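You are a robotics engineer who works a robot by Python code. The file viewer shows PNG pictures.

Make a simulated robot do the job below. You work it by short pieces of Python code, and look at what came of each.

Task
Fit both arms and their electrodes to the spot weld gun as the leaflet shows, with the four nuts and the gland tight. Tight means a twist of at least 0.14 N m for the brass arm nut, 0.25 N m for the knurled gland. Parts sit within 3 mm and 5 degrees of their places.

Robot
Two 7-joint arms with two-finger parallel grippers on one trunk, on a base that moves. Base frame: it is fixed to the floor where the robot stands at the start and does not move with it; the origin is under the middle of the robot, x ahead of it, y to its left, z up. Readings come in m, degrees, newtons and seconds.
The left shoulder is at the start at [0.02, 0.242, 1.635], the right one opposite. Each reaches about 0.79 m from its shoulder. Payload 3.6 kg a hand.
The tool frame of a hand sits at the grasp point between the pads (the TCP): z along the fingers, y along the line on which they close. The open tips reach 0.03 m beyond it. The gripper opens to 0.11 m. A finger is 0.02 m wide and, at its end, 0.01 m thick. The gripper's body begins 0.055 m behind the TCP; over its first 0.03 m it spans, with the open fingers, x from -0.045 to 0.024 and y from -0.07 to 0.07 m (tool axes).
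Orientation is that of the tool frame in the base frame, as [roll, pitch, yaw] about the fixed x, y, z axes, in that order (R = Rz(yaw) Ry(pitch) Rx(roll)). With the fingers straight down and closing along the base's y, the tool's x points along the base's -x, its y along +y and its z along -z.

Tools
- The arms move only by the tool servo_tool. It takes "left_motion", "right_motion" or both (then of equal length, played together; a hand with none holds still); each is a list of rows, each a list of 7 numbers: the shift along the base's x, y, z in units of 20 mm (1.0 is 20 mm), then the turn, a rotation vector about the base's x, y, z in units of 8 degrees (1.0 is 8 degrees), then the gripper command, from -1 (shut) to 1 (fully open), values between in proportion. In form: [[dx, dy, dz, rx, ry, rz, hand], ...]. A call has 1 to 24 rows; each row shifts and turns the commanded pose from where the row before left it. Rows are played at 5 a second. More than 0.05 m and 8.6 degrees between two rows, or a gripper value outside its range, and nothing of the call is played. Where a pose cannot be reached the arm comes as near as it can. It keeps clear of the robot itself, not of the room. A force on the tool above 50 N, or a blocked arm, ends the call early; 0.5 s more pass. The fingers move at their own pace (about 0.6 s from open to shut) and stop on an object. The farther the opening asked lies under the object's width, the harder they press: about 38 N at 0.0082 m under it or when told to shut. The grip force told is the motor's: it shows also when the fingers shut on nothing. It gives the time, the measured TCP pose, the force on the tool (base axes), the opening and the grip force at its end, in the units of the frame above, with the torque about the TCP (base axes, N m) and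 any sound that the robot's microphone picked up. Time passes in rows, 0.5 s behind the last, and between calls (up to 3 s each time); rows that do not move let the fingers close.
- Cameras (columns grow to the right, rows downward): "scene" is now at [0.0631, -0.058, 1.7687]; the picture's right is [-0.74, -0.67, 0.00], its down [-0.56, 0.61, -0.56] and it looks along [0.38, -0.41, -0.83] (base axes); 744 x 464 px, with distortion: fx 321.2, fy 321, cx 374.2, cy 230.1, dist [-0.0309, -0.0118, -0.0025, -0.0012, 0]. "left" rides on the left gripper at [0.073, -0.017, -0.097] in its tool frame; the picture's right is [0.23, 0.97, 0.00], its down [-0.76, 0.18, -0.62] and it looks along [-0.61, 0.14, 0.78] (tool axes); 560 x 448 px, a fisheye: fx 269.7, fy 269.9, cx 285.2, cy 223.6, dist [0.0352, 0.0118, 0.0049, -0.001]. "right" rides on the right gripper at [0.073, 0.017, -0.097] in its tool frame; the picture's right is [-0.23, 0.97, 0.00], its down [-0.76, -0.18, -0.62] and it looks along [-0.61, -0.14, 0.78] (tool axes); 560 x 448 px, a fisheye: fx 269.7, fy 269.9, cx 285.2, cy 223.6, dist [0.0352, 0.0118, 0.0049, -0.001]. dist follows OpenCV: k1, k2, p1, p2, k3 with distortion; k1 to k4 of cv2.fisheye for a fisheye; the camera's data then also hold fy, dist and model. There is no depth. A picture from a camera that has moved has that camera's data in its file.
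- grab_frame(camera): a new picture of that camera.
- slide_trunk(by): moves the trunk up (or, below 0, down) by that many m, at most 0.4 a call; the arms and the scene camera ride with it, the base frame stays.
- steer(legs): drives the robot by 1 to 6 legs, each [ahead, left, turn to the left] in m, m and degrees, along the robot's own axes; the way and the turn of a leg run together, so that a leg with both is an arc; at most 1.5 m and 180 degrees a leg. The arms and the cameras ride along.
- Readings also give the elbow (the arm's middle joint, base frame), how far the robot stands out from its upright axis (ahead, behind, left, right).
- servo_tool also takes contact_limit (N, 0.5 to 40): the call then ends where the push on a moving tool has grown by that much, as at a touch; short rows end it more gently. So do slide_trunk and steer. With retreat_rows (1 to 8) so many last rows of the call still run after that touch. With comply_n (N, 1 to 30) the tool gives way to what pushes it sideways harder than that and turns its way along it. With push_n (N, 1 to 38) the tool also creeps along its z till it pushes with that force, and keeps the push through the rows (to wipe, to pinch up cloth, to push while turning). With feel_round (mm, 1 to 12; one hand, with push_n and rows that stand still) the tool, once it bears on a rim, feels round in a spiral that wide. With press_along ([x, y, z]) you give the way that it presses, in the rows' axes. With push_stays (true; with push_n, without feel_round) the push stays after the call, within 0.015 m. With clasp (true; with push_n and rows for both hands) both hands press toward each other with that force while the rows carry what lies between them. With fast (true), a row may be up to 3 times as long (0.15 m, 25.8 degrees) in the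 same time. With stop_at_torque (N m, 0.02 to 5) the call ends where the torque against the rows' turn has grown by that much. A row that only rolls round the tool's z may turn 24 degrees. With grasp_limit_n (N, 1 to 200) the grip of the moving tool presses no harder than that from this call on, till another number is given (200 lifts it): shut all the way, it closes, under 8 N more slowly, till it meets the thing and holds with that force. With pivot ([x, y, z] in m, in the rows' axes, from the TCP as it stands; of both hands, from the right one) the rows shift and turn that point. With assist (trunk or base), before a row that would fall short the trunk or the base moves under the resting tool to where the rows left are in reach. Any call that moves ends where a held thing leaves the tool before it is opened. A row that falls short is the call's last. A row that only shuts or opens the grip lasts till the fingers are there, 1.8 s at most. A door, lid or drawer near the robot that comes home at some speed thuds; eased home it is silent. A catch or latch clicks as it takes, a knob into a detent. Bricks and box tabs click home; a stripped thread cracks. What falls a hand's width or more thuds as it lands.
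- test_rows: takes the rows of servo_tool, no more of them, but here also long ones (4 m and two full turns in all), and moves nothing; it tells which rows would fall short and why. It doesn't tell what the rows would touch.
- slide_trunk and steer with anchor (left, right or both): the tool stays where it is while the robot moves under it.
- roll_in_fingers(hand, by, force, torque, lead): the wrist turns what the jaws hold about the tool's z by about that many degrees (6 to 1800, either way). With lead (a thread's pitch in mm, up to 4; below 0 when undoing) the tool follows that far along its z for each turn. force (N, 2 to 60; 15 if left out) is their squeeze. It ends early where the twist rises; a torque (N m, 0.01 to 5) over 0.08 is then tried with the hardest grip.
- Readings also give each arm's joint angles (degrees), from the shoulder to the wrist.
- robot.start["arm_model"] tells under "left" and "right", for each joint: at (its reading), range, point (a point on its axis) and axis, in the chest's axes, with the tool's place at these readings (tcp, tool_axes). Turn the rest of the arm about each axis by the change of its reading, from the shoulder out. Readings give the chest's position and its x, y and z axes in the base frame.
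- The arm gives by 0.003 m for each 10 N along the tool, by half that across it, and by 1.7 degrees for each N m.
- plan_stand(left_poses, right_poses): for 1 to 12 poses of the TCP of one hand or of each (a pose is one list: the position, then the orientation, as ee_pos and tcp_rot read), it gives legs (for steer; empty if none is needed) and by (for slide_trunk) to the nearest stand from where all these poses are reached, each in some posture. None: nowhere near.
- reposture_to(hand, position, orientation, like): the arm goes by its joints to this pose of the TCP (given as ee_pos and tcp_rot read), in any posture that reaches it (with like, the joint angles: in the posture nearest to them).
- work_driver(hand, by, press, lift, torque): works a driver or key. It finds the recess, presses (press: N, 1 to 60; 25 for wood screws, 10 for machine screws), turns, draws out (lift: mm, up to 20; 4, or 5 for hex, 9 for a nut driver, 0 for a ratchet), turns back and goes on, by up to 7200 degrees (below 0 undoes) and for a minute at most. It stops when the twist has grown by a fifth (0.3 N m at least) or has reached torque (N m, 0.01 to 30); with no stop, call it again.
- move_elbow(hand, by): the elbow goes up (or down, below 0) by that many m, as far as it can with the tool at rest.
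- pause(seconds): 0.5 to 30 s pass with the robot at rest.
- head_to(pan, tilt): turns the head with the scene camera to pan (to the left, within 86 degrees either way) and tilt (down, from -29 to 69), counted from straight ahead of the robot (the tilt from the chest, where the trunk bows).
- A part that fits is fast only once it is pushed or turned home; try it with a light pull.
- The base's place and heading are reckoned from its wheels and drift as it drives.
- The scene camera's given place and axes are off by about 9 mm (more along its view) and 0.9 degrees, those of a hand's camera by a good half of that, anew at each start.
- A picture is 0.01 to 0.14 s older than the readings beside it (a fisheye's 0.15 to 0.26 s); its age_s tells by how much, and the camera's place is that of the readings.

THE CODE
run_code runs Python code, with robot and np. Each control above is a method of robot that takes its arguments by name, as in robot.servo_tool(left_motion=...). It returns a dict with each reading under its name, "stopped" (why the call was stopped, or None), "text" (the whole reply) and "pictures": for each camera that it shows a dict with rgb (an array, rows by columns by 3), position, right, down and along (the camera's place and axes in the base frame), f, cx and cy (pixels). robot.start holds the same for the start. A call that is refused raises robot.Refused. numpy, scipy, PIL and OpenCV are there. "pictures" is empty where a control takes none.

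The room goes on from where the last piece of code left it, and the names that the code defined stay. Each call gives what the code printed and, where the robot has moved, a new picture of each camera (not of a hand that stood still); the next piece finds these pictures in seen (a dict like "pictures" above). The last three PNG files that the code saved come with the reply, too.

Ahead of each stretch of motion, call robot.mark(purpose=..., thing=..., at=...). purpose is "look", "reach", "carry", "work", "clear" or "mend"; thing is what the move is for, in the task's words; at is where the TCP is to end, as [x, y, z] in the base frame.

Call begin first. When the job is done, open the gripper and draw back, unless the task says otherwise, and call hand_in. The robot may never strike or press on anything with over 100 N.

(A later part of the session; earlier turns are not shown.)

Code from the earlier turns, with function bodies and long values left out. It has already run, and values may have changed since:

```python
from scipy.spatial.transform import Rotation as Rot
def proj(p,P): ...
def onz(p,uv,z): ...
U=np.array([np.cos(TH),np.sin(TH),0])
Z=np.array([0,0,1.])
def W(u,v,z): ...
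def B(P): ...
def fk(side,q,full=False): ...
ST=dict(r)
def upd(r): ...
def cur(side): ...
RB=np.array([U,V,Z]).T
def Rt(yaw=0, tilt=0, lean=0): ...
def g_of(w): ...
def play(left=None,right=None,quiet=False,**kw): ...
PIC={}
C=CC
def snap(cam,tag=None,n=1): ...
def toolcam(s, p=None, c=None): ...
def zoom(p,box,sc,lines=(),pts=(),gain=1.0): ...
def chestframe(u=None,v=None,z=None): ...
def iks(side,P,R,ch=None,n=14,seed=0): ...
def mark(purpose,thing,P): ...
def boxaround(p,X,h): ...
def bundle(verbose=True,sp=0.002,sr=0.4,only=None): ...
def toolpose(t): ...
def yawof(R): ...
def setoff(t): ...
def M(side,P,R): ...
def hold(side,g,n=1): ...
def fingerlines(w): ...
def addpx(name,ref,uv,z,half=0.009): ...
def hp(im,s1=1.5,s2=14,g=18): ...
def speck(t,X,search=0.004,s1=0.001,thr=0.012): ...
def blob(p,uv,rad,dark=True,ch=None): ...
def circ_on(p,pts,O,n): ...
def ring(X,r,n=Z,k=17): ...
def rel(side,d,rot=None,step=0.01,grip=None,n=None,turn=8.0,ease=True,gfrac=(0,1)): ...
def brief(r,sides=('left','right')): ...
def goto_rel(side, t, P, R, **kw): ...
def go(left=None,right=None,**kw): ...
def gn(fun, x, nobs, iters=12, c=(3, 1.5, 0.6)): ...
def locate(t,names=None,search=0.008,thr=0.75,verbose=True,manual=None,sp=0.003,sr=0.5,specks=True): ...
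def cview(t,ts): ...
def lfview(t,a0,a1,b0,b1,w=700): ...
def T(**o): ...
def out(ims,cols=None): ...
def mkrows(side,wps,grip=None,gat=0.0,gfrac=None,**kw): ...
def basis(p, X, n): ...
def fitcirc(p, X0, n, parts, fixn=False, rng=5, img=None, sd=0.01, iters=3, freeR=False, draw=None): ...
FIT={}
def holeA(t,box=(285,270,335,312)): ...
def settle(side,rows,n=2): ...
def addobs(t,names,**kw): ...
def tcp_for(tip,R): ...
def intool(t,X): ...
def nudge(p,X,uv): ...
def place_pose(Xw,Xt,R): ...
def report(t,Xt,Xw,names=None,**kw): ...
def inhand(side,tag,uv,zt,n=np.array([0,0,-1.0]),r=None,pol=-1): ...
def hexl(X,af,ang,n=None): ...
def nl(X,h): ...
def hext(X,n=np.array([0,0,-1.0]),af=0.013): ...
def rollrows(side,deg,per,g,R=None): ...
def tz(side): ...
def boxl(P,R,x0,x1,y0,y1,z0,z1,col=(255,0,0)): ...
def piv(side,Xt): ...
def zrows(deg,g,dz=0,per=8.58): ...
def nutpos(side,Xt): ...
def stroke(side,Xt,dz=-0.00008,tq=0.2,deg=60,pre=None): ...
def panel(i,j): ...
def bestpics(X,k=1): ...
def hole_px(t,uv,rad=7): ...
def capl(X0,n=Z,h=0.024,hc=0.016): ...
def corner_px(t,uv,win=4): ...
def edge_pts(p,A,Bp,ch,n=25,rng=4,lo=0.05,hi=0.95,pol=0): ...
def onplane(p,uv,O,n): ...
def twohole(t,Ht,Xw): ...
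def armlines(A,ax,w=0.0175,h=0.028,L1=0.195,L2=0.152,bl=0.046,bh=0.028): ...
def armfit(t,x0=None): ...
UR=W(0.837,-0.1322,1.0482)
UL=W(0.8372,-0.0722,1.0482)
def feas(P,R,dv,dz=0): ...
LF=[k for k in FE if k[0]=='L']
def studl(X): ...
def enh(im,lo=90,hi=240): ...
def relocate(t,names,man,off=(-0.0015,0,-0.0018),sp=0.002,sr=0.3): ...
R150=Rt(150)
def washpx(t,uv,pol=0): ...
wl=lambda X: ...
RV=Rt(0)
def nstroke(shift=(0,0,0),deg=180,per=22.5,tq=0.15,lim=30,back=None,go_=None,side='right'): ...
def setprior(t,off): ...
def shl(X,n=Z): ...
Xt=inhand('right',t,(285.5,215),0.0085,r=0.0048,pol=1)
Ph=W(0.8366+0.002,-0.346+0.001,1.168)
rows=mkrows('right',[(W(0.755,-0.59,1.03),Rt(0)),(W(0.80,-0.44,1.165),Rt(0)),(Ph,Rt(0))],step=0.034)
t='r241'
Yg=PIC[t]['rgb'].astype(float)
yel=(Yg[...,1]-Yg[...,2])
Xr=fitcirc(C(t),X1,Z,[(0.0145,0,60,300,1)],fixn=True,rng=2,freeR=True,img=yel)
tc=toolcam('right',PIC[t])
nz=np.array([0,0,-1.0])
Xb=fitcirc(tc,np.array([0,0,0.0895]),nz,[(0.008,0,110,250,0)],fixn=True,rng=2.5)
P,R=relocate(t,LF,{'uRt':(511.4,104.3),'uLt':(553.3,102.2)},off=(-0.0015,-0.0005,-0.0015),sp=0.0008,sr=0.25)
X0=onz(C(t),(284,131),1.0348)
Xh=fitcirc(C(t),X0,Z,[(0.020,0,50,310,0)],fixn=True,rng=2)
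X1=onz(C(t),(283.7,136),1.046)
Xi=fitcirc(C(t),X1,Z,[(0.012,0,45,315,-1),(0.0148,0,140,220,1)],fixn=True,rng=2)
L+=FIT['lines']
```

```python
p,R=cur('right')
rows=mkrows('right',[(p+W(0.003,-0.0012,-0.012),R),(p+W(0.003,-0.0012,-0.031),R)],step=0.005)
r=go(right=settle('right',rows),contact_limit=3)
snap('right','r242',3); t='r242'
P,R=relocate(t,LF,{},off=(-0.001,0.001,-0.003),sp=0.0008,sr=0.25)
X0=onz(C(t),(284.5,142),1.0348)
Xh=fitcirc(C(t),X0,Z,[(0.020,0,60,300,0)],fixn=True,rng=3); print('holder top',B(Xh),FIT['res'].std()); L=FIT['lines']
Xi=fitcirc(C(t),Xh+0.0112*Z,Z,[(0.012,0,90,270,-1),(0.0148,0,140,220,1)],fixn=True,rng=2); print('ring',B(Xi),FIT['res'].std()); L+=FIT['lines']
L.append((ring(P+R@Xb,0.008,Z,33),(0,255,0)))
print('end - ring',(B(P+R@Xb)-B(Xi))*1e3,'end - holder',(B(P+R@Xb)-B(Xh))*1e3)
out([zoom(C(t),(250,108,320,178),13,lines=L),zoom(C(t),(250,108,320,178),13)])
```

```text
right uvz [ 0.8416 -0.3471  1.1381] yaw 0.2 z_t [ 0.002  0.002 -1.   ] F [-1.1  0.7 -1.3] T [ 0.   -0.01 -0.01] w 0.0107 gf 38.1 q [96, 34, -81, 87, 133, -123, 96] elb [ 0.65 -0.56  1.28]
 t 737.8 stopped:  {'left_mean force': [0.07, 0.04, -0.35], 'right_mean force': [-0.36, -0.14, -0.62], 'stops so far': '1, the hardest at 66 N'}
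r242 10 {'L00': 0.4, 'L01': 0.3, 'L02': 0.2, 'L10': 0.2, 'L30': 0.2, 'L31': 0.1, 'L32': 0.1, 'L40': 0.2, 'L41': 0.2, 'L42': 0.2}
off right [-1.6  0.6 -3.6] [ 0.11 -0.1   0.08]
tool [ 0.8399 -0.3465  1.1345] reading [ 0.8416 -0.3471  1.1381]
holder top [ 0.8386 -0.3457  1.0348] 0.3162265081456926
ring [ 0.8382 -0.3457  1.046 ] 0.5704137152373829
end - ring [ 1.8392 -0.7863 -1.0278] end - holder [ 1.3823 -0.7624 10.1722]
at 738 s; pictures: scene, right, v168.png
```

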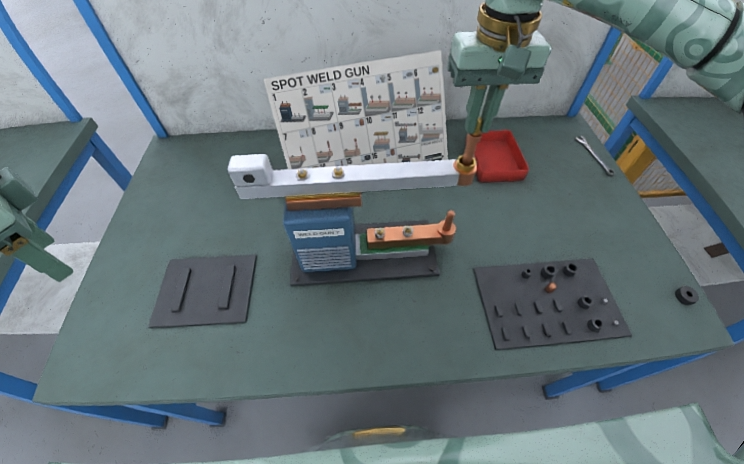

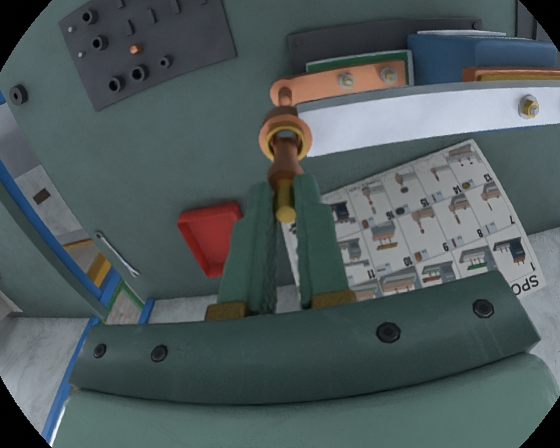

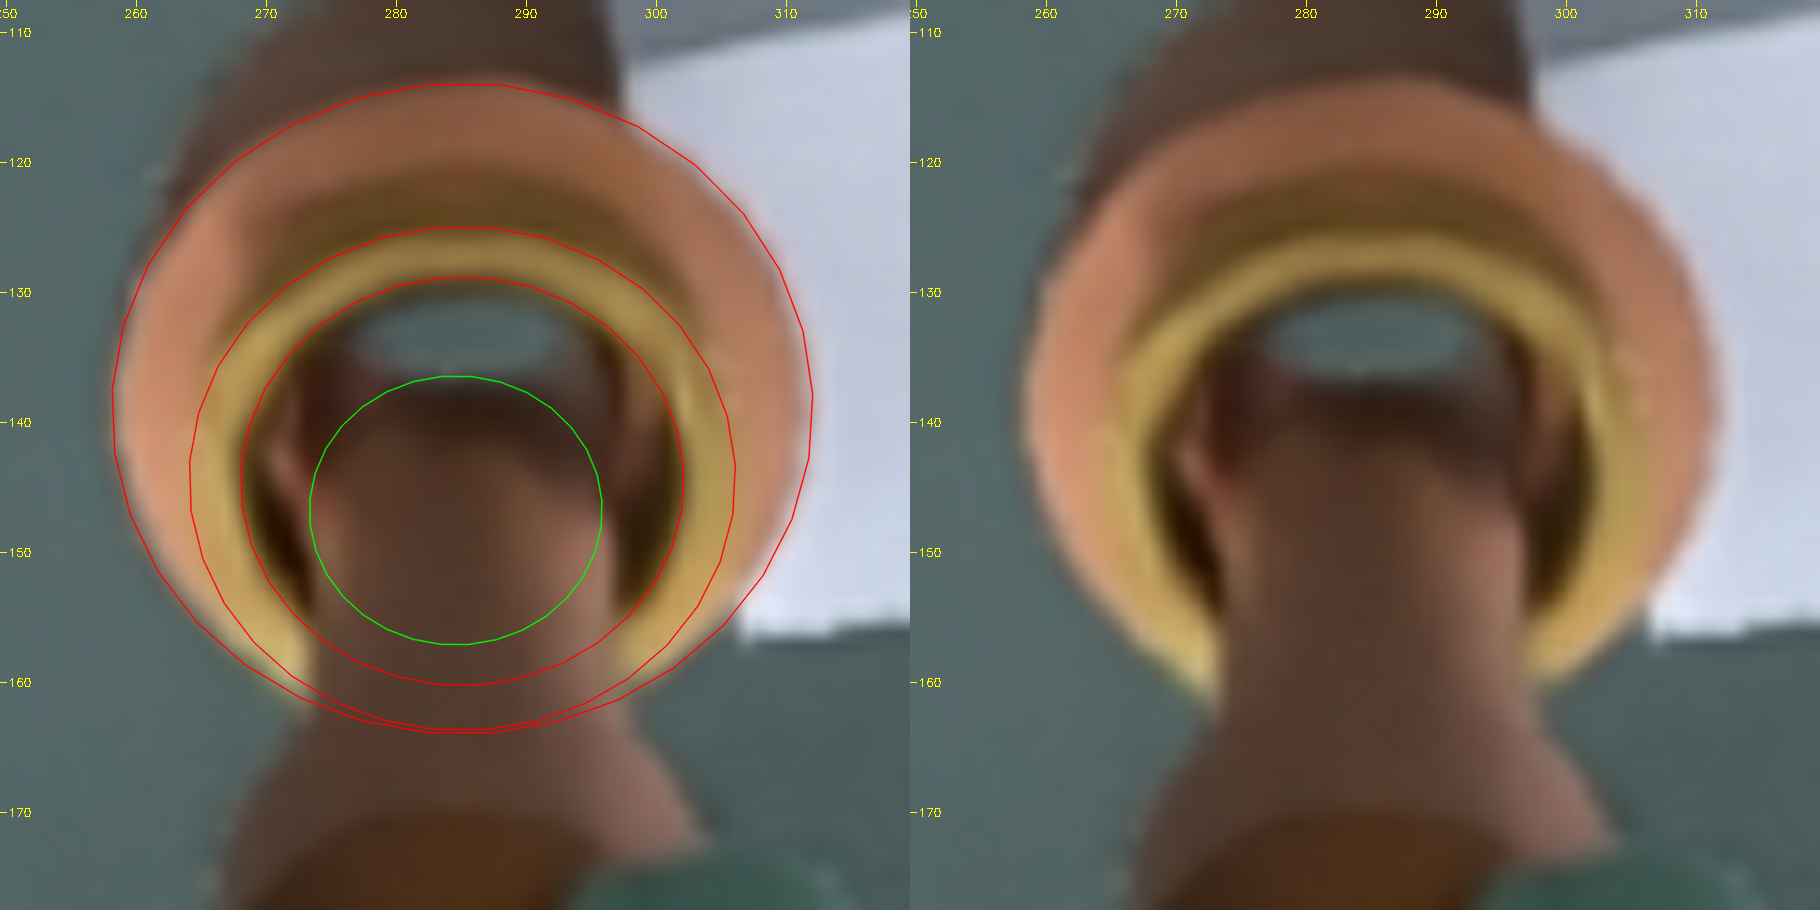

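```python
rows=[[*map(float,W(-0.0012,0.0007,-0.002)/0.02),0,0,0,-1.0]]+[[0,0,-0.003/0.02,0,0,0,-1.0]]*7
r=go(right=rows,contact_limit=3)
snap('right','r243',2); t='r243'
out([zoom(C(t),(245,108,325,188),11)])
```

```text
right uvz [ 0.8394 -0.3463  1.1139] yaw 0.2 z_t [-0.     0.002 -1.   ] F [-0.5 -1.  -1.3] T [-0.03  0.03  0.01] w 0.0107 gf 38.0 q [93, 34, -80, 88, 130, -122, 96] elb [ 0.65 -0.56  1.26]
 t 739.8 stopped:  {'stops so far': '1, the hardest at 66 N'}
at 740 s; pictures: scene, right, v169.png
```

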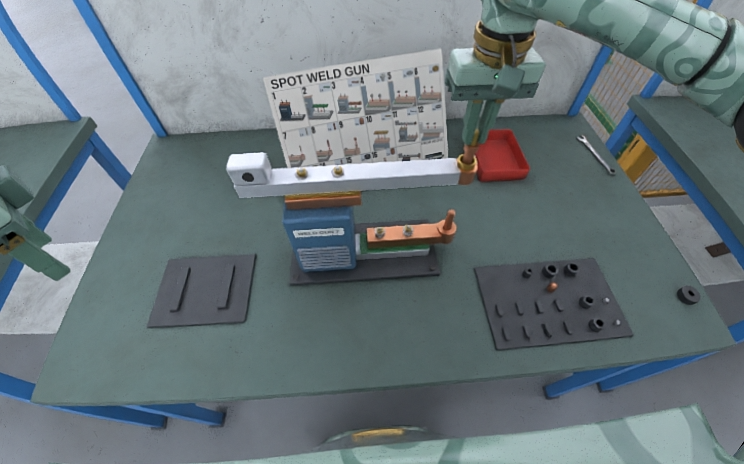

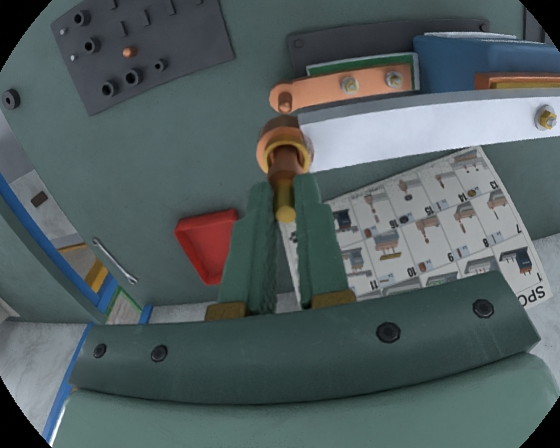

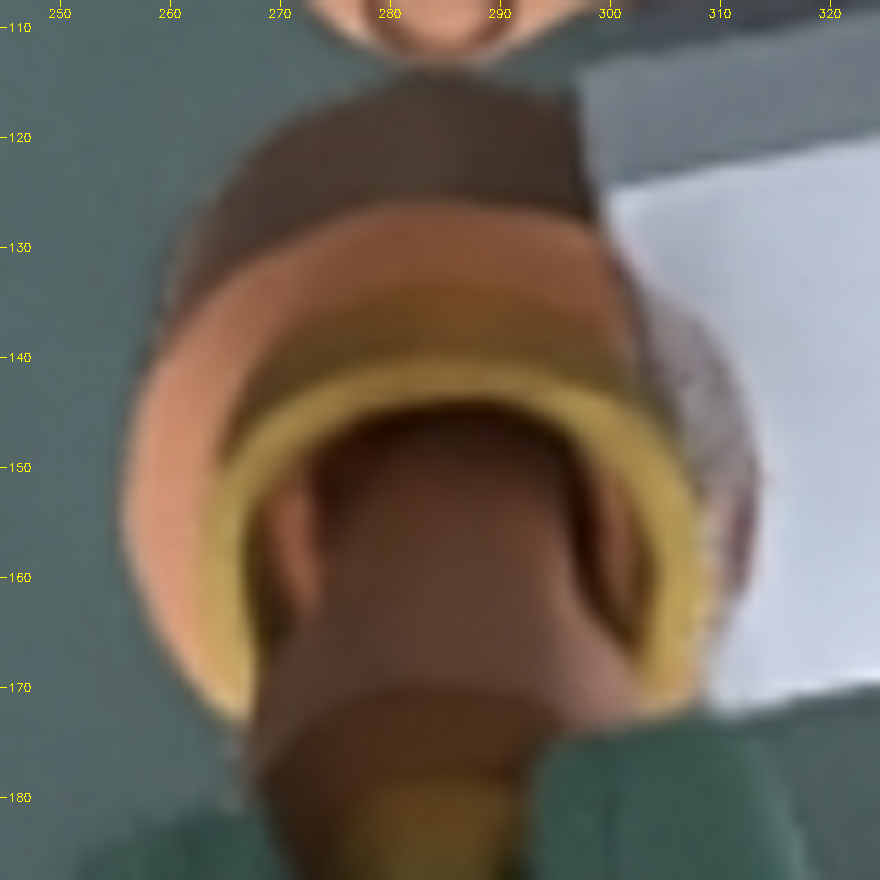

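```python
rows=[[0,0,-0.004/0.02,0,0,0,-1.0]]*7+[[0,0,-0.002/0.02,0,0,0,-1.0]]*6
r=go(right=rows,contact_limit=5,comply_n=3)
snap('right','r244',2); snap('scene','s244',3); t='r244'
out([zoom(C(t),(245,135,325,235),9),zoom(PIC['s244'],(420,110,520,260),6)])
```

```text
right uvz [ 0.8392 -0.3462  1.0818] yaw 0.2 z_t [-0.     0.002 -1.   ] F [-0.4 -0.4 -0.8] T [-0.03  0.01 -0.02] w 0.0107 gf 38.2 q [89, 34, -80, 88, 125, -118, 93] elb [ 0.65 -0.56  1.25]
 t 742.7 stopped: stopped in row 12 (right hand): the force on the tool changed by as much as was asked; the {'stops so far': '1, the hardest at 66 N'}
at 743 s; pictures: scene, right, v170.png
```

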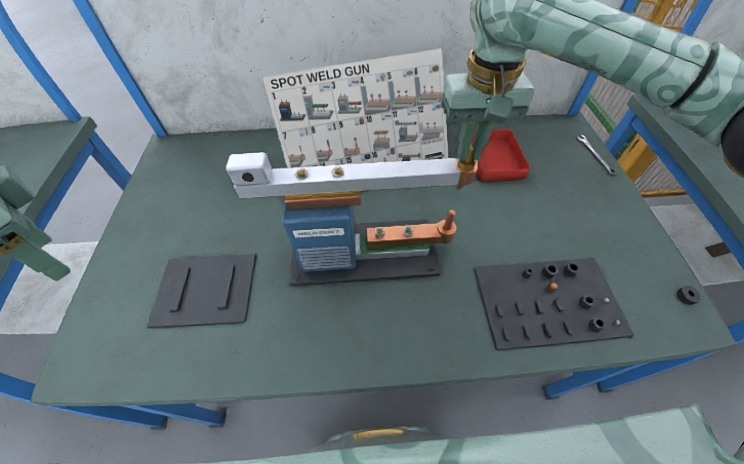

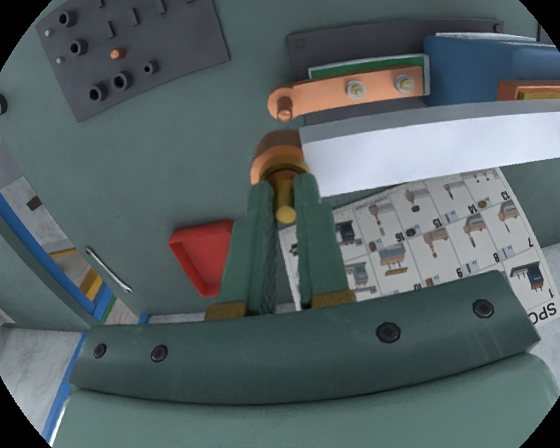

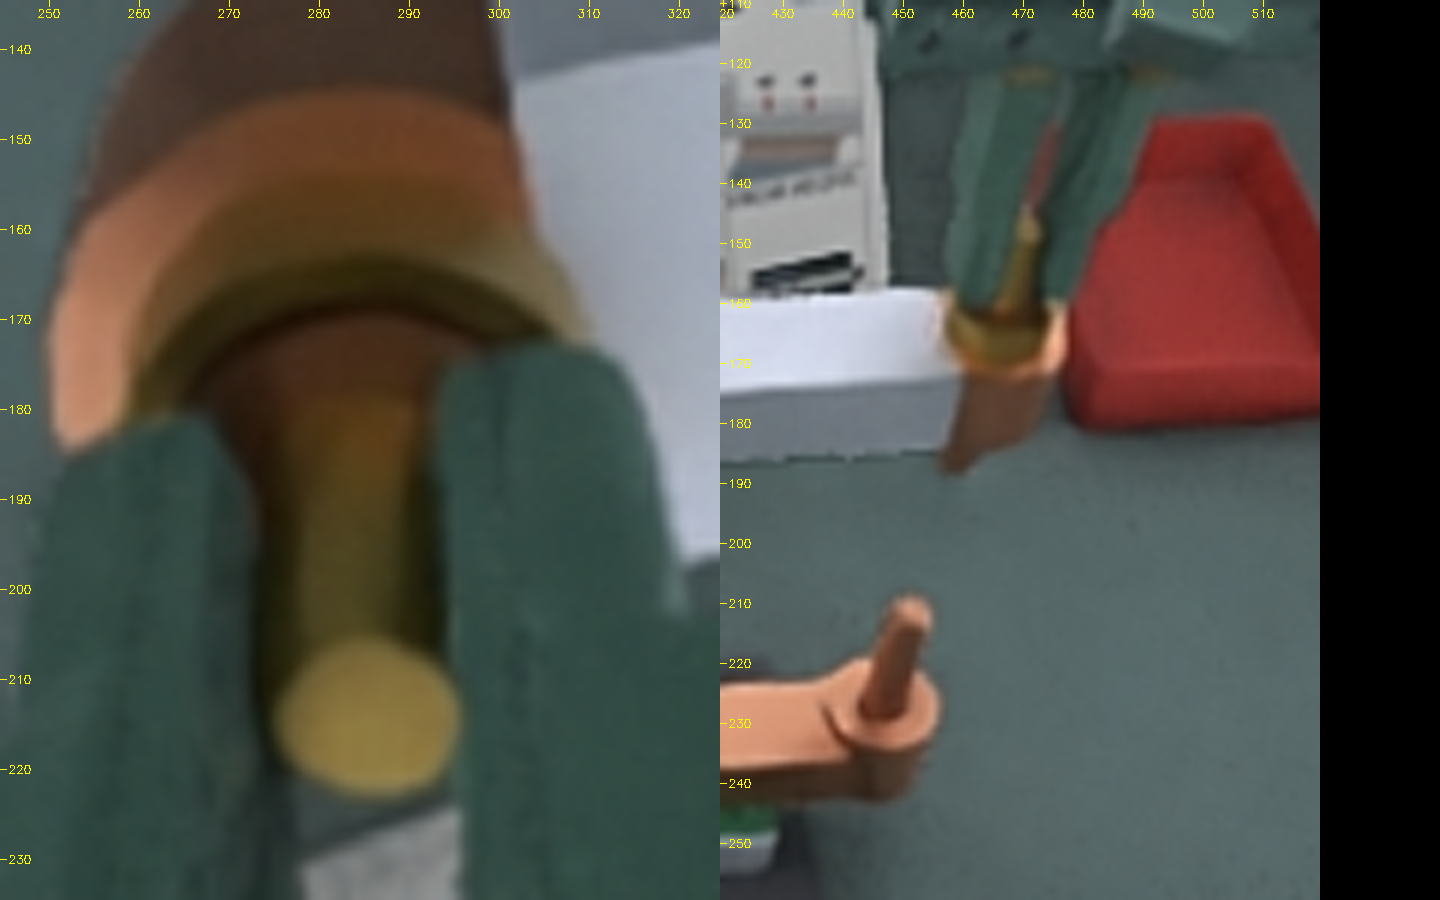

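```python
p,R=cur('right'); HOLDrd=p+R@Xt; print('stem top (reading)',B(HOLDrd))
for tt,uv in (('r238',(41.5,128.5)),('r202',(155.5,289.7))):
    Xg=onz(C(tt),uv,0.798); Xg=fitcirc(C(tt),Xg,Z,[(0.0185,0,90,270,1)],fixn=True,rng=3,freeR=True); print(B(Xg),0.0185+FIT['dR'])
    Xg=fitcirc(C(tt),Xg,Z,[(0.0065,0,0,359,-1)],fixn=True,rng=3,freeR=True); print(B(Xg),0.0065+FIT['dR'])
cv=B(ST['chest position'])[1]; print(B(ST['chest position']))
def flipR(R,yaw):
    h=W(np.cos(np.radians(yaw)),np.sin(np.radians(yaw)),0); return Rot.from_rotvec(h*np.pi).as_matrix()@R
TH=63
print((RB.T@Rt(0,TH)).round(2)); print((RB.T@Rt(40,TH)).round(2))
def feas(P,R,dv,dz=0,n=8):
    ch=chestframe(v=cv+dv,z=B(ST['chest position'])[2]+dz); o=iks('right',P,R,ch,n=n)
    return ('ok '+' | '.join(str(q.astype(int).tolist())+str(e.tolist()) for q,e in o[:3])) if isinstance(o,list) else 'NO %.3f'%o
for dv in (0,-0.085,-0.14):
    print('--- dv',dv)
    print('gland',feas(W(0.66,-0.854,0.812),Rt(0),dv,n=2))
    for yw in (0,30,60):
        Rp=Rt(yw,TH); Xc=np.array([0,0,0.022])
        print(yw,'pick',feas(W(0.7072,-0.555,0.8025)-Rp@Xc,Rp,dv,n=3))
        Rf=flipR(Rp,yw); print(yw,'place',feas(W(0.838,-0.346,0.9565)-Rf@Xc,Rf,dv))
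```

```text
stem top (reading) [ 0.839  -0.3461  1.0733]
[ 0.6612 -0.8536  0.798 ] 0.018703685580763327
[ 0.6613 -0.8539  0.798 ] 0.006520842600252294
[ 0.6602 -0.8545  0.798 ] 0.018785938637542174
[ 0.6603 -0.8555  0.798 ] 0.006341396655410728
[ 0.3506 -0.1679  1.2684]
[[-0.39 -0.49  0.77]
 [-0.22  0.87  0.44]
 [-0.89  0.   -0.45]]
[[-0.16 -0.94  0.31]
 [-0.43  0.35  0.84]
 [-0.89  0.   -0.45]]
--- dv 0
gland ok [42, 63, -65, 32, 118, -70, -49][0.482, -0.676, 1.144]
0 pick ok [19, 72, -76, 88, 52, 36, -10][0.409, -0.698, 1.151] | [69, 9, 144, 88, 100, 133, -30][0.635, -0.475, 1.112]
0 place ok [53, 13, -110, 68, 22, -161, 13][0.595, -0.454, 1.052] | [40, 15, -88, 68, 60, 135, 64][0.552, -0.463, 1.017] | [10, -6, -22, 68, -110, -79, -36][0.427, -0.364, 0.962]
30 pick ok [53, 65, -114, 65, 7, 64, 12][0.48, -0.681, 1.154] | [68, 19, 143, 65, 72, 130, -33][0.62, -0.527, 1.116]
30 place ok [12, 21, -43, 80, 42, 67, 119][0.431, -0.5, 0.973] | [48, 30, -105, 80, 67, 114, 94][0.562, -0.542, 1.056] | [6, 12, -29, 80, 28, 57, 130][0.403, -0.463, 0.96]
60 pick ok [36, 40, -31, 23, 154, -121, -92][0.52, -0.599, 1.067] | [56, 43, -130, 23, -19, 111, -4][0.549, -0.605, 1.098] | [58, 28, 144, 23, 51, 132, -26][0.571, -0.57, 1.087]
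60 place ok [5, 3, 2, 76, 161, -61, 59][0.402, -0.426, 0.956] | [60, 36, -123, 76, 59, 105, 128][0.584, -0.571, 1.103] | [11, -16, 31, 76, -93, 82, -146][0.428, -0.336, 0.968]
--- dv -0.085
gland ok [49, 75, -85, 67, 111, -57, -24][0.45, -0.788, 1.19]
0 pick ok [6, 65, -59, 99, -93, -24, 156][0.391, -0.767, 1.114] | [35, 68, -97, 99, 82, 38, -42][0.442, -0.772, 1.14]
0 place ok [52, -2, -113, 54, 28, -161, 13][0.593, -0.457, 1.049] | [41, 0, -89, 54, 59, 136, 63][0.556, -0.467, 1.015] | [14, -20, -17, 54, -120, -86, -31][0.446, -0.38, 0.985]
30 pick ok [50, 65, -108, 81, 15, 44, 12][0.478, -0.765, 1.151] | [53, 65, -112, 81, 18, 45, 10][0.484, -0.764, 1.154] | [72, 6, 144, 81, 78, 128, -39][0.648, -0.545, 1.128]
30 place ok [17, 11, -50, 74, 42, 72, 110][0.453, -0.532, 0.967] | [47, 18, -103, 74, 68, 114, 88][0.571, -0.564, 1.036] | [7, 0, -29, 74, 21, 58, 126][0.411, -0.481, 0.956]
60 pick ok [23, 46, -37, 56, 151, -95, -90][0.466, -0.706, 1.056] | [66, 49, -131, 56, -10, 79, 9][0.557, -0.715, 1.146] | [71, 12, 143, 56, 54, 125, -36][0.638, -0.575, 1.124]
60 place ok [5, -6, -1, 75, 156, -57, 51][0.403, -0.46, 0.957] | [56, 28, -114, 76, 62, 97, 123][0.588, -0.615, 1.076] | [7, -20, 18, 76, -84, 71, -152][0.412, -0.396, 0.972]
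--- dv -0.14
gland ok [53, 76, -91, 80, 101, -55, -9][0.448, -0.846, 1.199]
0 pick ok [20, 62, -78, 103, -67, -32, 136][0.424, -0.813, 1.105] | [12, 61, -66, 103, 97, 27, -62][0.405, -0.81, 1.096] | [69, -17, 144, 103, 120, 134, -29][0.634, -0.475, 1.112]
0 place ok [56, -18, -134, 37, 54, -159, 20][0.584, -0.432, 1.069] | [42, -12, -92, 37, 64, 135, 67][0.552, -0.453, 1.029] | [25, -20, -38, 37, -90, -106, -27][0.493, -0.425, 1.006]
30 pick ok [48, 63, -105, 88, 23, 33, 9][0.483, -0.813, 1.14] | [56, 61, -115, 88, 31, 36, 2][0.499, -0.81, 1.149] | [73, -3, 143, 88, 85, 129, -40][0.652, -0.547, 1.128]
30 place ok [19, 3, -53, 67, 41, 75, 106][0.465, -0.543, 0.968] | [46, 9, -102, 67, 69, 114, 87][0.572, -0.571, 1.028] | [9, -9, -28, 67, 13, 60, 125][0.418, -0.487, 0.963]
60 pick ok [26, 48, -50, 66, 152, -79, -93][0.47, -0.767, 1.065] | [65, 50, -123, 66, -12, 66, 18][0.554, -0.772, 1.144] | [70, 0, 135, 66, 62, 130, -40][0.647, -0.566, 1.12]
60 place ok [6, -11, -5, 72, 156, -55, 44][0.408, -0.486, 0.962] | [56, 20, -115, 72, 66, 97, 119][0.6, -0.629, 1.068] | [7, -20, 8, 72, -73, 63, -159][0.409, -0.446, 0.973]
at 743 s; pictures: none, as the robot has not moved
```

```python
print(B(Rt(0,63)[:,2]),B(Rt(30,63)[:,2]))
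snap('scene','s245',3); ps=PIC['s245']
c,Rch=chestframe(); p,R_,pts,ax=fk('right',np.array(ST['right_joint angles']),True)
pts=c+pts@Rch.T; ax=ax@Rch.T
for i in range(7): print(i,B(pts[i]).round(3),B(ax[i]).round(2))
tcp,Rr=cur('right')
L=[[pts[3],pts[5],tcp],([pts[5]-0.08*ax[5],pts[5]+0.08*ax[5]],(0,0,255)),(ring(tcp-0.125*Rr[:,2],0.04,Rr[:,2],25),(255,255,0)),(ring(pts[5],0.04,ax[5],25),(255,0,255))]
for nm in ('s205','s241'): pass
out([zoom(C('s245'),(400,0,744,230),5,lines=L)])
out([zoom(PIC['s205'],(180,0,480,200),5)])
```

```text
[ 0.7745  0.4406 -0.454 ] [ 0.4504  0.7688 -0.454 ]
0 [ 0.371 -0.341  1.267] [ 0.01 -1.    0.  ]
1 [ 0.371 -0.409  1.267] [-0.11 -0.   -0.99]
2 [ 0.448 -0.462  1.259] [ 0.82 -0.56 -0.09]
3 [ 0.645 -0.56   1.243] [ 0.01 -0.14  0.99]
4 [ 0.723 -0.503  1.25 ] [0.59 0.8  0.11]
5 [ 0.839 -0.347  1.271] [ 0.86  0.06 -0.5 ]
6 [ 0.838 -0.347  1.216] [-0.  0. -1.]
at 743 s; pictures: v171.png, v172.png
```

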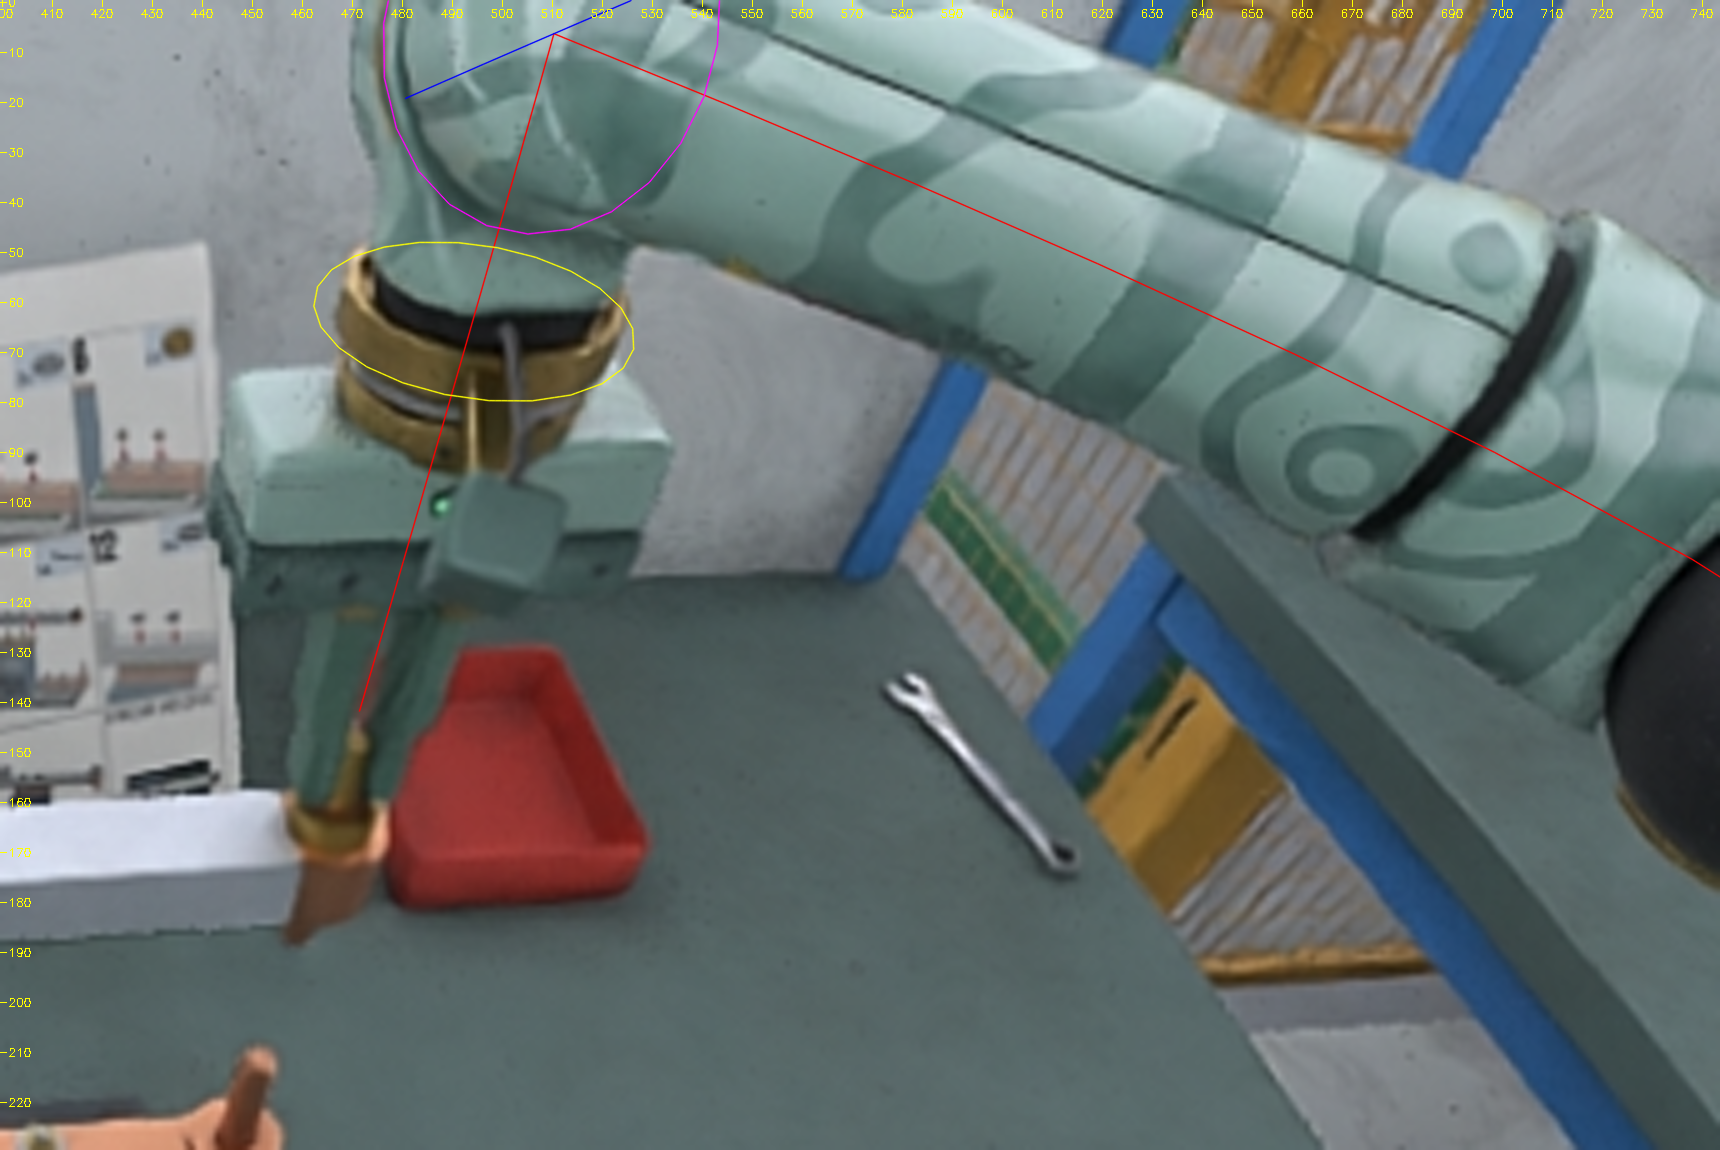

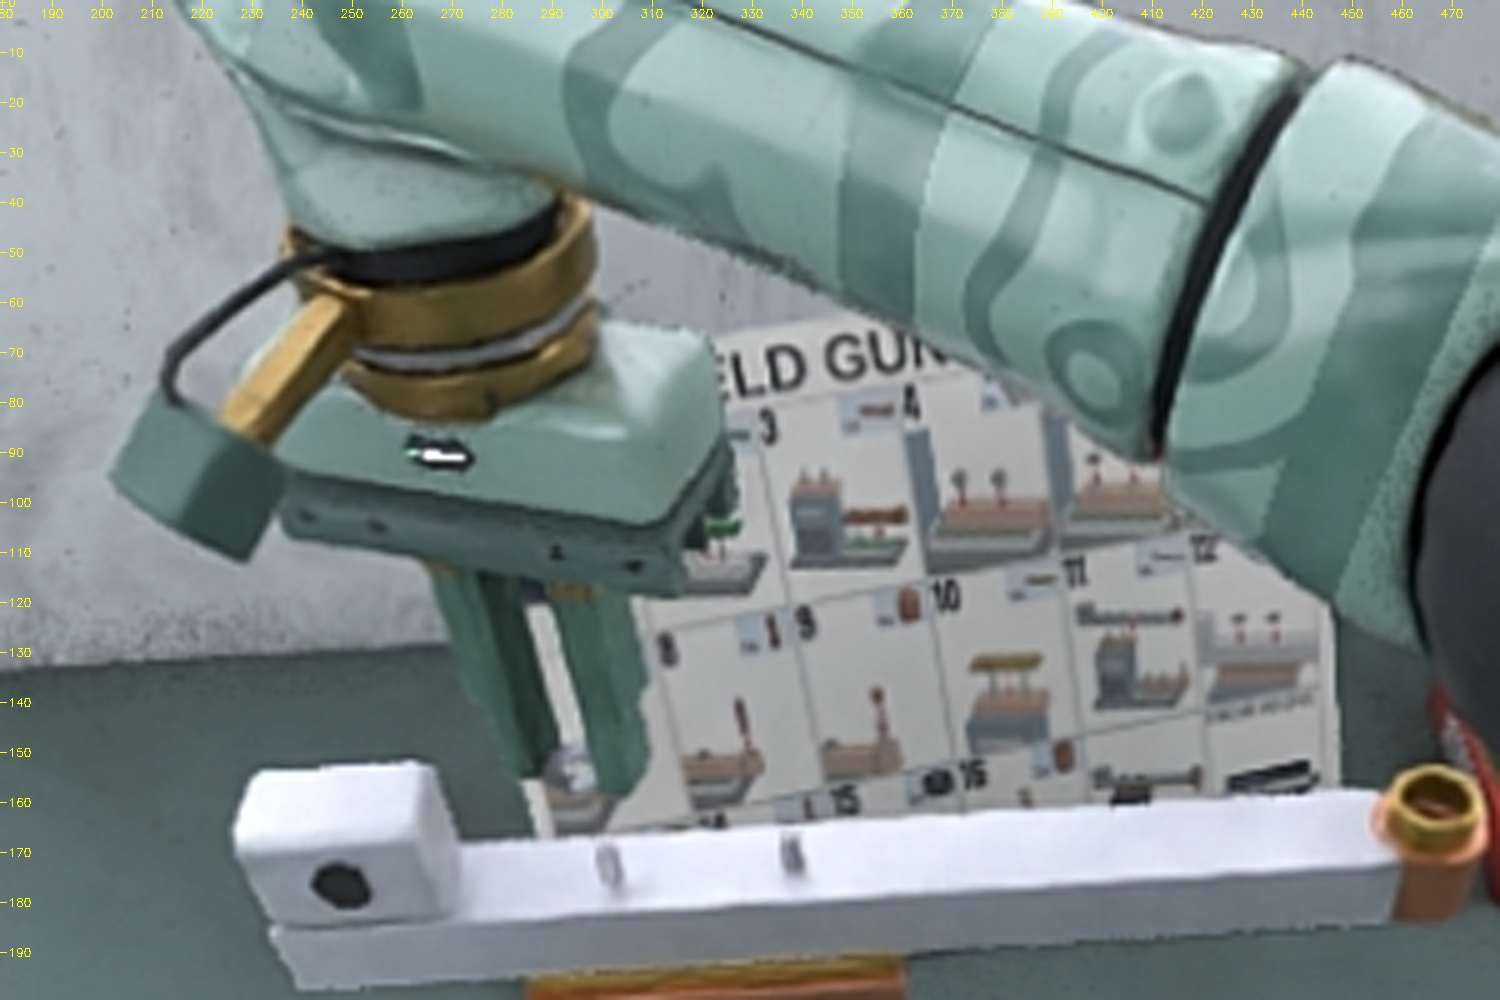

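```python
TH=float(np.arctan2(U[1],U[0])); print(np.degrees(TH), np.abs(Rt(0)-RV).max(), np.abs(Rt(150)-R150).max())
THC=60
Xc=np.array([0,0,0.023])
for dv in (0,-0.085):
    print('--- dv',dv)
    print('gland',feas(W(0.66,-0.854,0.812),Rt(0),dv,n=2))
    for yw in (0,30,60,90):
        Rp=Rt(yw,THC)
        print(yw,'pick',feas(W(0.7072,-0.555,0.8035)-Rp@Xc,Rp,dv,n=4))
        Rf=flipR(Rp,yw); print(yw,'place',feas(W(0.838,-0.346,0.9565)-Rf@Xc,Rf,dv))
```

```text
-20.0 0.0 0.0
--- dv 0
gland ok [35, 61, -43, 32, 105, -76, -17][0.476, -0.672, 1.131] | [71, 60, -144, 32, -35, 55, 115][0.521, -0.669, 1.177]
0 pick ok [24, 70, -85, 104, -39, -56, 145][0.419, -0.693, 1.142] | [57, -19, 127, 104, 55, -114, -88][0.6, -0.326, 1.069]
0 place ok [14, 20, -44, 77, 38, 72, 120][0.438, -0.495, 0.973] | [48, 29, -105, 77, 64, 118, 94][0.563, -0.533, 1.052] | [5, 8, -23, 77, 16, 59, 137][0.402, -0.441, 0.957]
30 pick ok [25, 74, -83, 91, 56, 33, -11][0.416, -0.701, 1.162] | [71, 9, 144, 91, 100, 128, -28][0.642, -0.475, 1.123] | [31, -12, 91, 91, 77, -134, -63][0.51, -0.371, 0.989]
30 place ok [7, 0, 6, 72, 161, -67, 60][0.41, -0.411, 0.956] | [59, 34, -123, 73, 56, 110, 127][0.585, -0.561, 1.095] | [12, -16, 31, 73, -91, 85, -150][0.434, -0.338, 0.968]
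60 pick ok [49, 68, -106, 68, 0, 58, 19][0.469, -0.687, 1.158] | [71, 19, 144, 68, 71, 123, -32][0.627, -0.528, 1.131] | [66, 14, 134, 68, -4, -135, -114][0.624, -0.504, 1.108]
60 place ok [23, 6, 10, 50, 160, -104, 96][0.494, -0.449, 0.982] | [65, 26, -141, 50, 39, 124, 153][0.612, -0.529, 1.106] | [24, 1, 23, 50, -102, 112, -150][0.501, -0.425, 0.982]
90 pick ok [31, 44, -32, 34, 152, -114, -91][0.499, -0.615, 1.068] | [62, 47, -134, 34, -16, 100, 0][0.553, -0.621, 1.125] | [64, 25, 144, 34, 49, 128, -29][0.595, -0.558, 1.105]
90 place NO 0.026
--- dv -0.085
gland ok [50, 75, -87, 67, 111, -56, 5][0.451, -0.788, 1.191] | [88, 69, -144, 67, -70, 41, 153][0.496, -0.779, 1.229]
0 pick ok [27, 61, -89, 110, -26, -69, 136][0.44, -0.753, 1.104]
0 place ok [17, 9, -50, 70, 37, 75, 112][0.456, -0.523, 0.967] | [47, 16, -103, 70, 65, 118, 89][0.572, -0.554, 1.034] | [9, 0, -30, 70, 17, 63, 127][0.42, -0.478, 0.958]
30 pick ok [-14, 56, -28, 101, 37, 3, 1][0.338, -0.746, 1.083] | [40, 69, -102, 101, 89, 36, -45][0.449, -0.775, 1.15] | [71, -6, 144, 101, 110, 131, -30][0.648, -0.475, 1.12]
30 place ok [7, -7, -1, 72, 160, -62, 50][0.411, -0.456, 0.958] | [56, 25, -117, 72, 60, 103, 122][0.593, -0.602, 1.073] | [9, -20, 20, 72, -82, 75, -157][0.42, -0.397, 0.973]
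60 pick ok [54, 66, -110, 84, 14, 39, 16][0.48, -0.768, 1.16] | [55, 66, -113, 84, 16, 40, 14][0.482, -0.768, 1.162] | [75, 6, 144, 84, 79, 123, -37][0.653, -0.543, 1.14]
60 place ok [21, 3, -3, 54, 160, -90, 83][0.485, -0.508, 0.975] | [66, 19, -140, 54, 47, 115, 150][0.626, -0.576, 1.104] | [22, -8, 20, 54, -103, 104, -150][0.491, -0.459, 0.98]
90 pick ok [27, 51, -48, 60, 154, -87, -93][0.471, -0.722, 1.076] | [69, 51, -132, 60, -11, 73, 12][0.557, -0.721, 1.157] | [74, 11, 144, 60, 54, 120, -34][0.646, -0.571, 1.137]
90 place NO 0.018
at 743 s; pictures: none, as the robot has not moved
```

```python
p,R=cur('right')
mark('clear','upper electrode shank',p+W(0,0,0.035))
r=play(right=hold('right',g_of(0.03),1),quiet=True)
r=go(right=rel('right',(0,0,0.036),step=0.016))
snap('right','r246',2)
XG=W(0.6607,-0.8542,0.798)
Ph=XG*[1,1,0]+W(0.001,0,0.852)
mark('reach','knurled gland',Ph)
r=upd(robot.steer(legs=[[0,-0.085,0]])); print(ST['robot x, y, heading'],B(ST['chest position']),r['stopped'])
rows=mkrows('right',[(W(0.74,-0.68,1.03),Rt(20)),(W(0.668,-0.84,0.91),Rt(38)),(Ph,Rt(40))],step=0.036,grip=g_of(0.054),gat=0.2)
r=go(right=settle('right',rows))
snap('right','r247',3); t='r247'
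out([zoom(PIC['r246'],(240,115,330,205),9),zoom(PIC[t],(230,110,340,210),9)])
```

```text
right uvz [ 0.8388 -0.3468  1.1186] yaw 0.2 z_t [-0.     0.002 -1.   ] F [ 0.4 -0.5  0.6] T [ 0.01 -0.01  0.03] w 0.03 gf 0.1 q [94, 34, -81, 88, 131, -122, 95] elb [ 0.64 -0.56  1.27]
 t 744.5 stopped:  {'stops so far': '1, the hardest at 66 N'}
[0.219, -0.3523, -20.0] [ 0.35   -0.2563  1.2686] None
right uvz [ 0.6612 -0.8553  0.8516] yaw 40.0 z_t [ 0.     0.002 -1.   ] F [-0.6 -0.4 -0.7] T [-0.01 -0.04  0.01] w 0.0542 gf 0.0 q [46, 80, -77, 74, 109, -63, -30] elb [ 0.43 -0.8   1.21]
 t 749.8 stopped:  {'left_mean force': [-0.2, 0.27, -0.16], 'right_mean force': [-0.11, -0.03, -0.37], 'stops so far': '1, the hardest at 66 N'}
at 750 s; pictures: scene, right, left, v173.png
```

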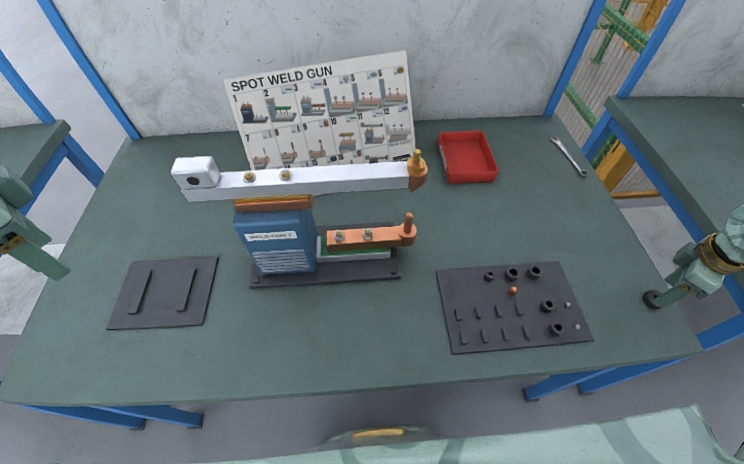

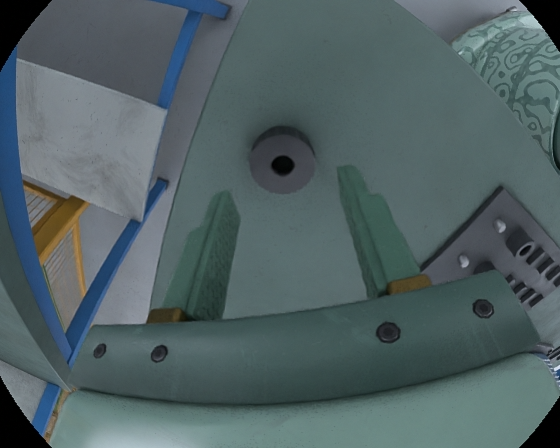

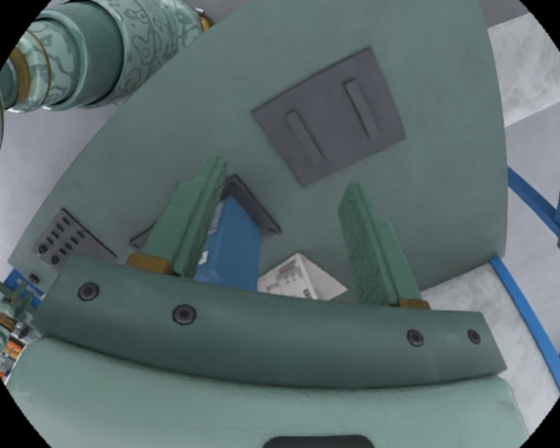

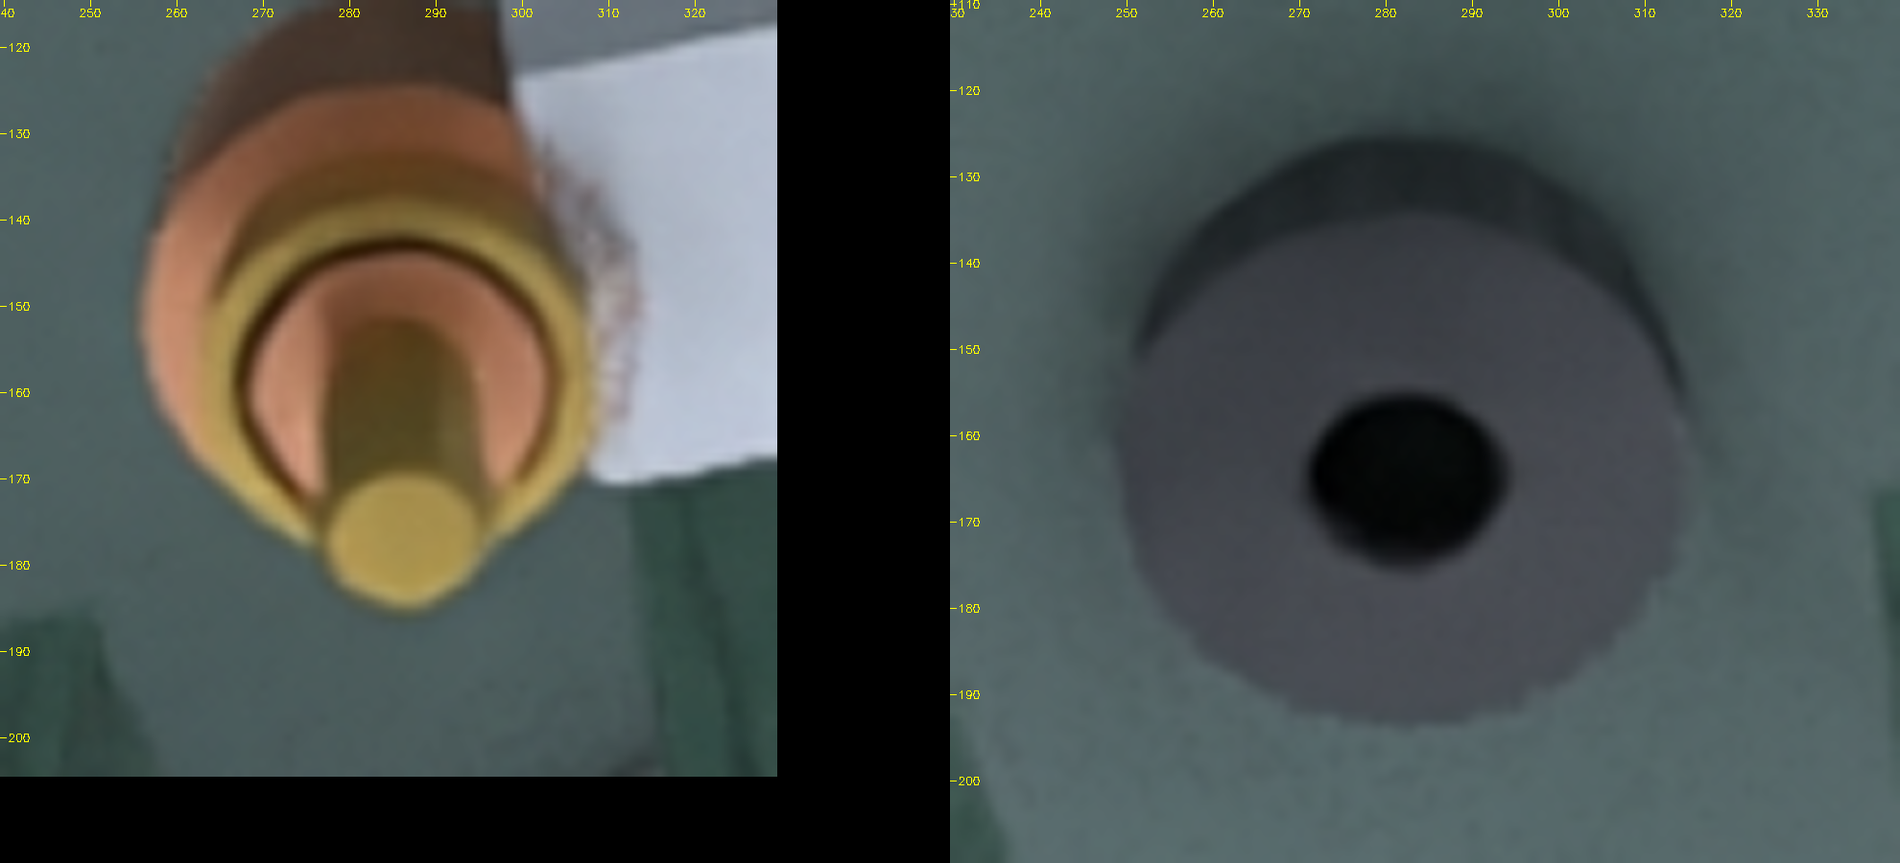

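```python
setprior(t,(-0.001,0,-0.0015))
print(T(r202=(155.5,289.7),r238=(41.5,129.3),r247=(282.5,165.3)))
Xg=onz(C(t),(282.5,165.3),0.798)
Xg=fitcirc(C(t),Xg,Z,[(0.0065,0,0,359,-1)],fixn=True,rng=3,freeR=True); print(B(Xg),0.0065+FIT['dR']); L=FIT['lines']
Xg2=fitcirc(C(t),Xg,Z,[(0.019,0,-80,80,-1),(0.019,0,140,220,1)],fixn=True,rng=3,freeR=True); rg=0.019+FIT['dR']; print(B(Xg2),rg); L+=FIT['lines']
L.append((ring(Xg2-0.018*Z,rg,Z,33),(0,255,0)))
out([zoom(C(t),(235,115,330,205),10,lines=L,gain=1.5)])
```

```text
(array([ 0.6602, -0.8575,  0.7954]), [1.1, 0.5, 2.3])
[ 0.6574 -0.8582  0.798 ] 0.006406873650128825
[ 0.6578 -0.8583  0.798 ] 0.019061066944356317
at 750 s; pictures: v174.png
```

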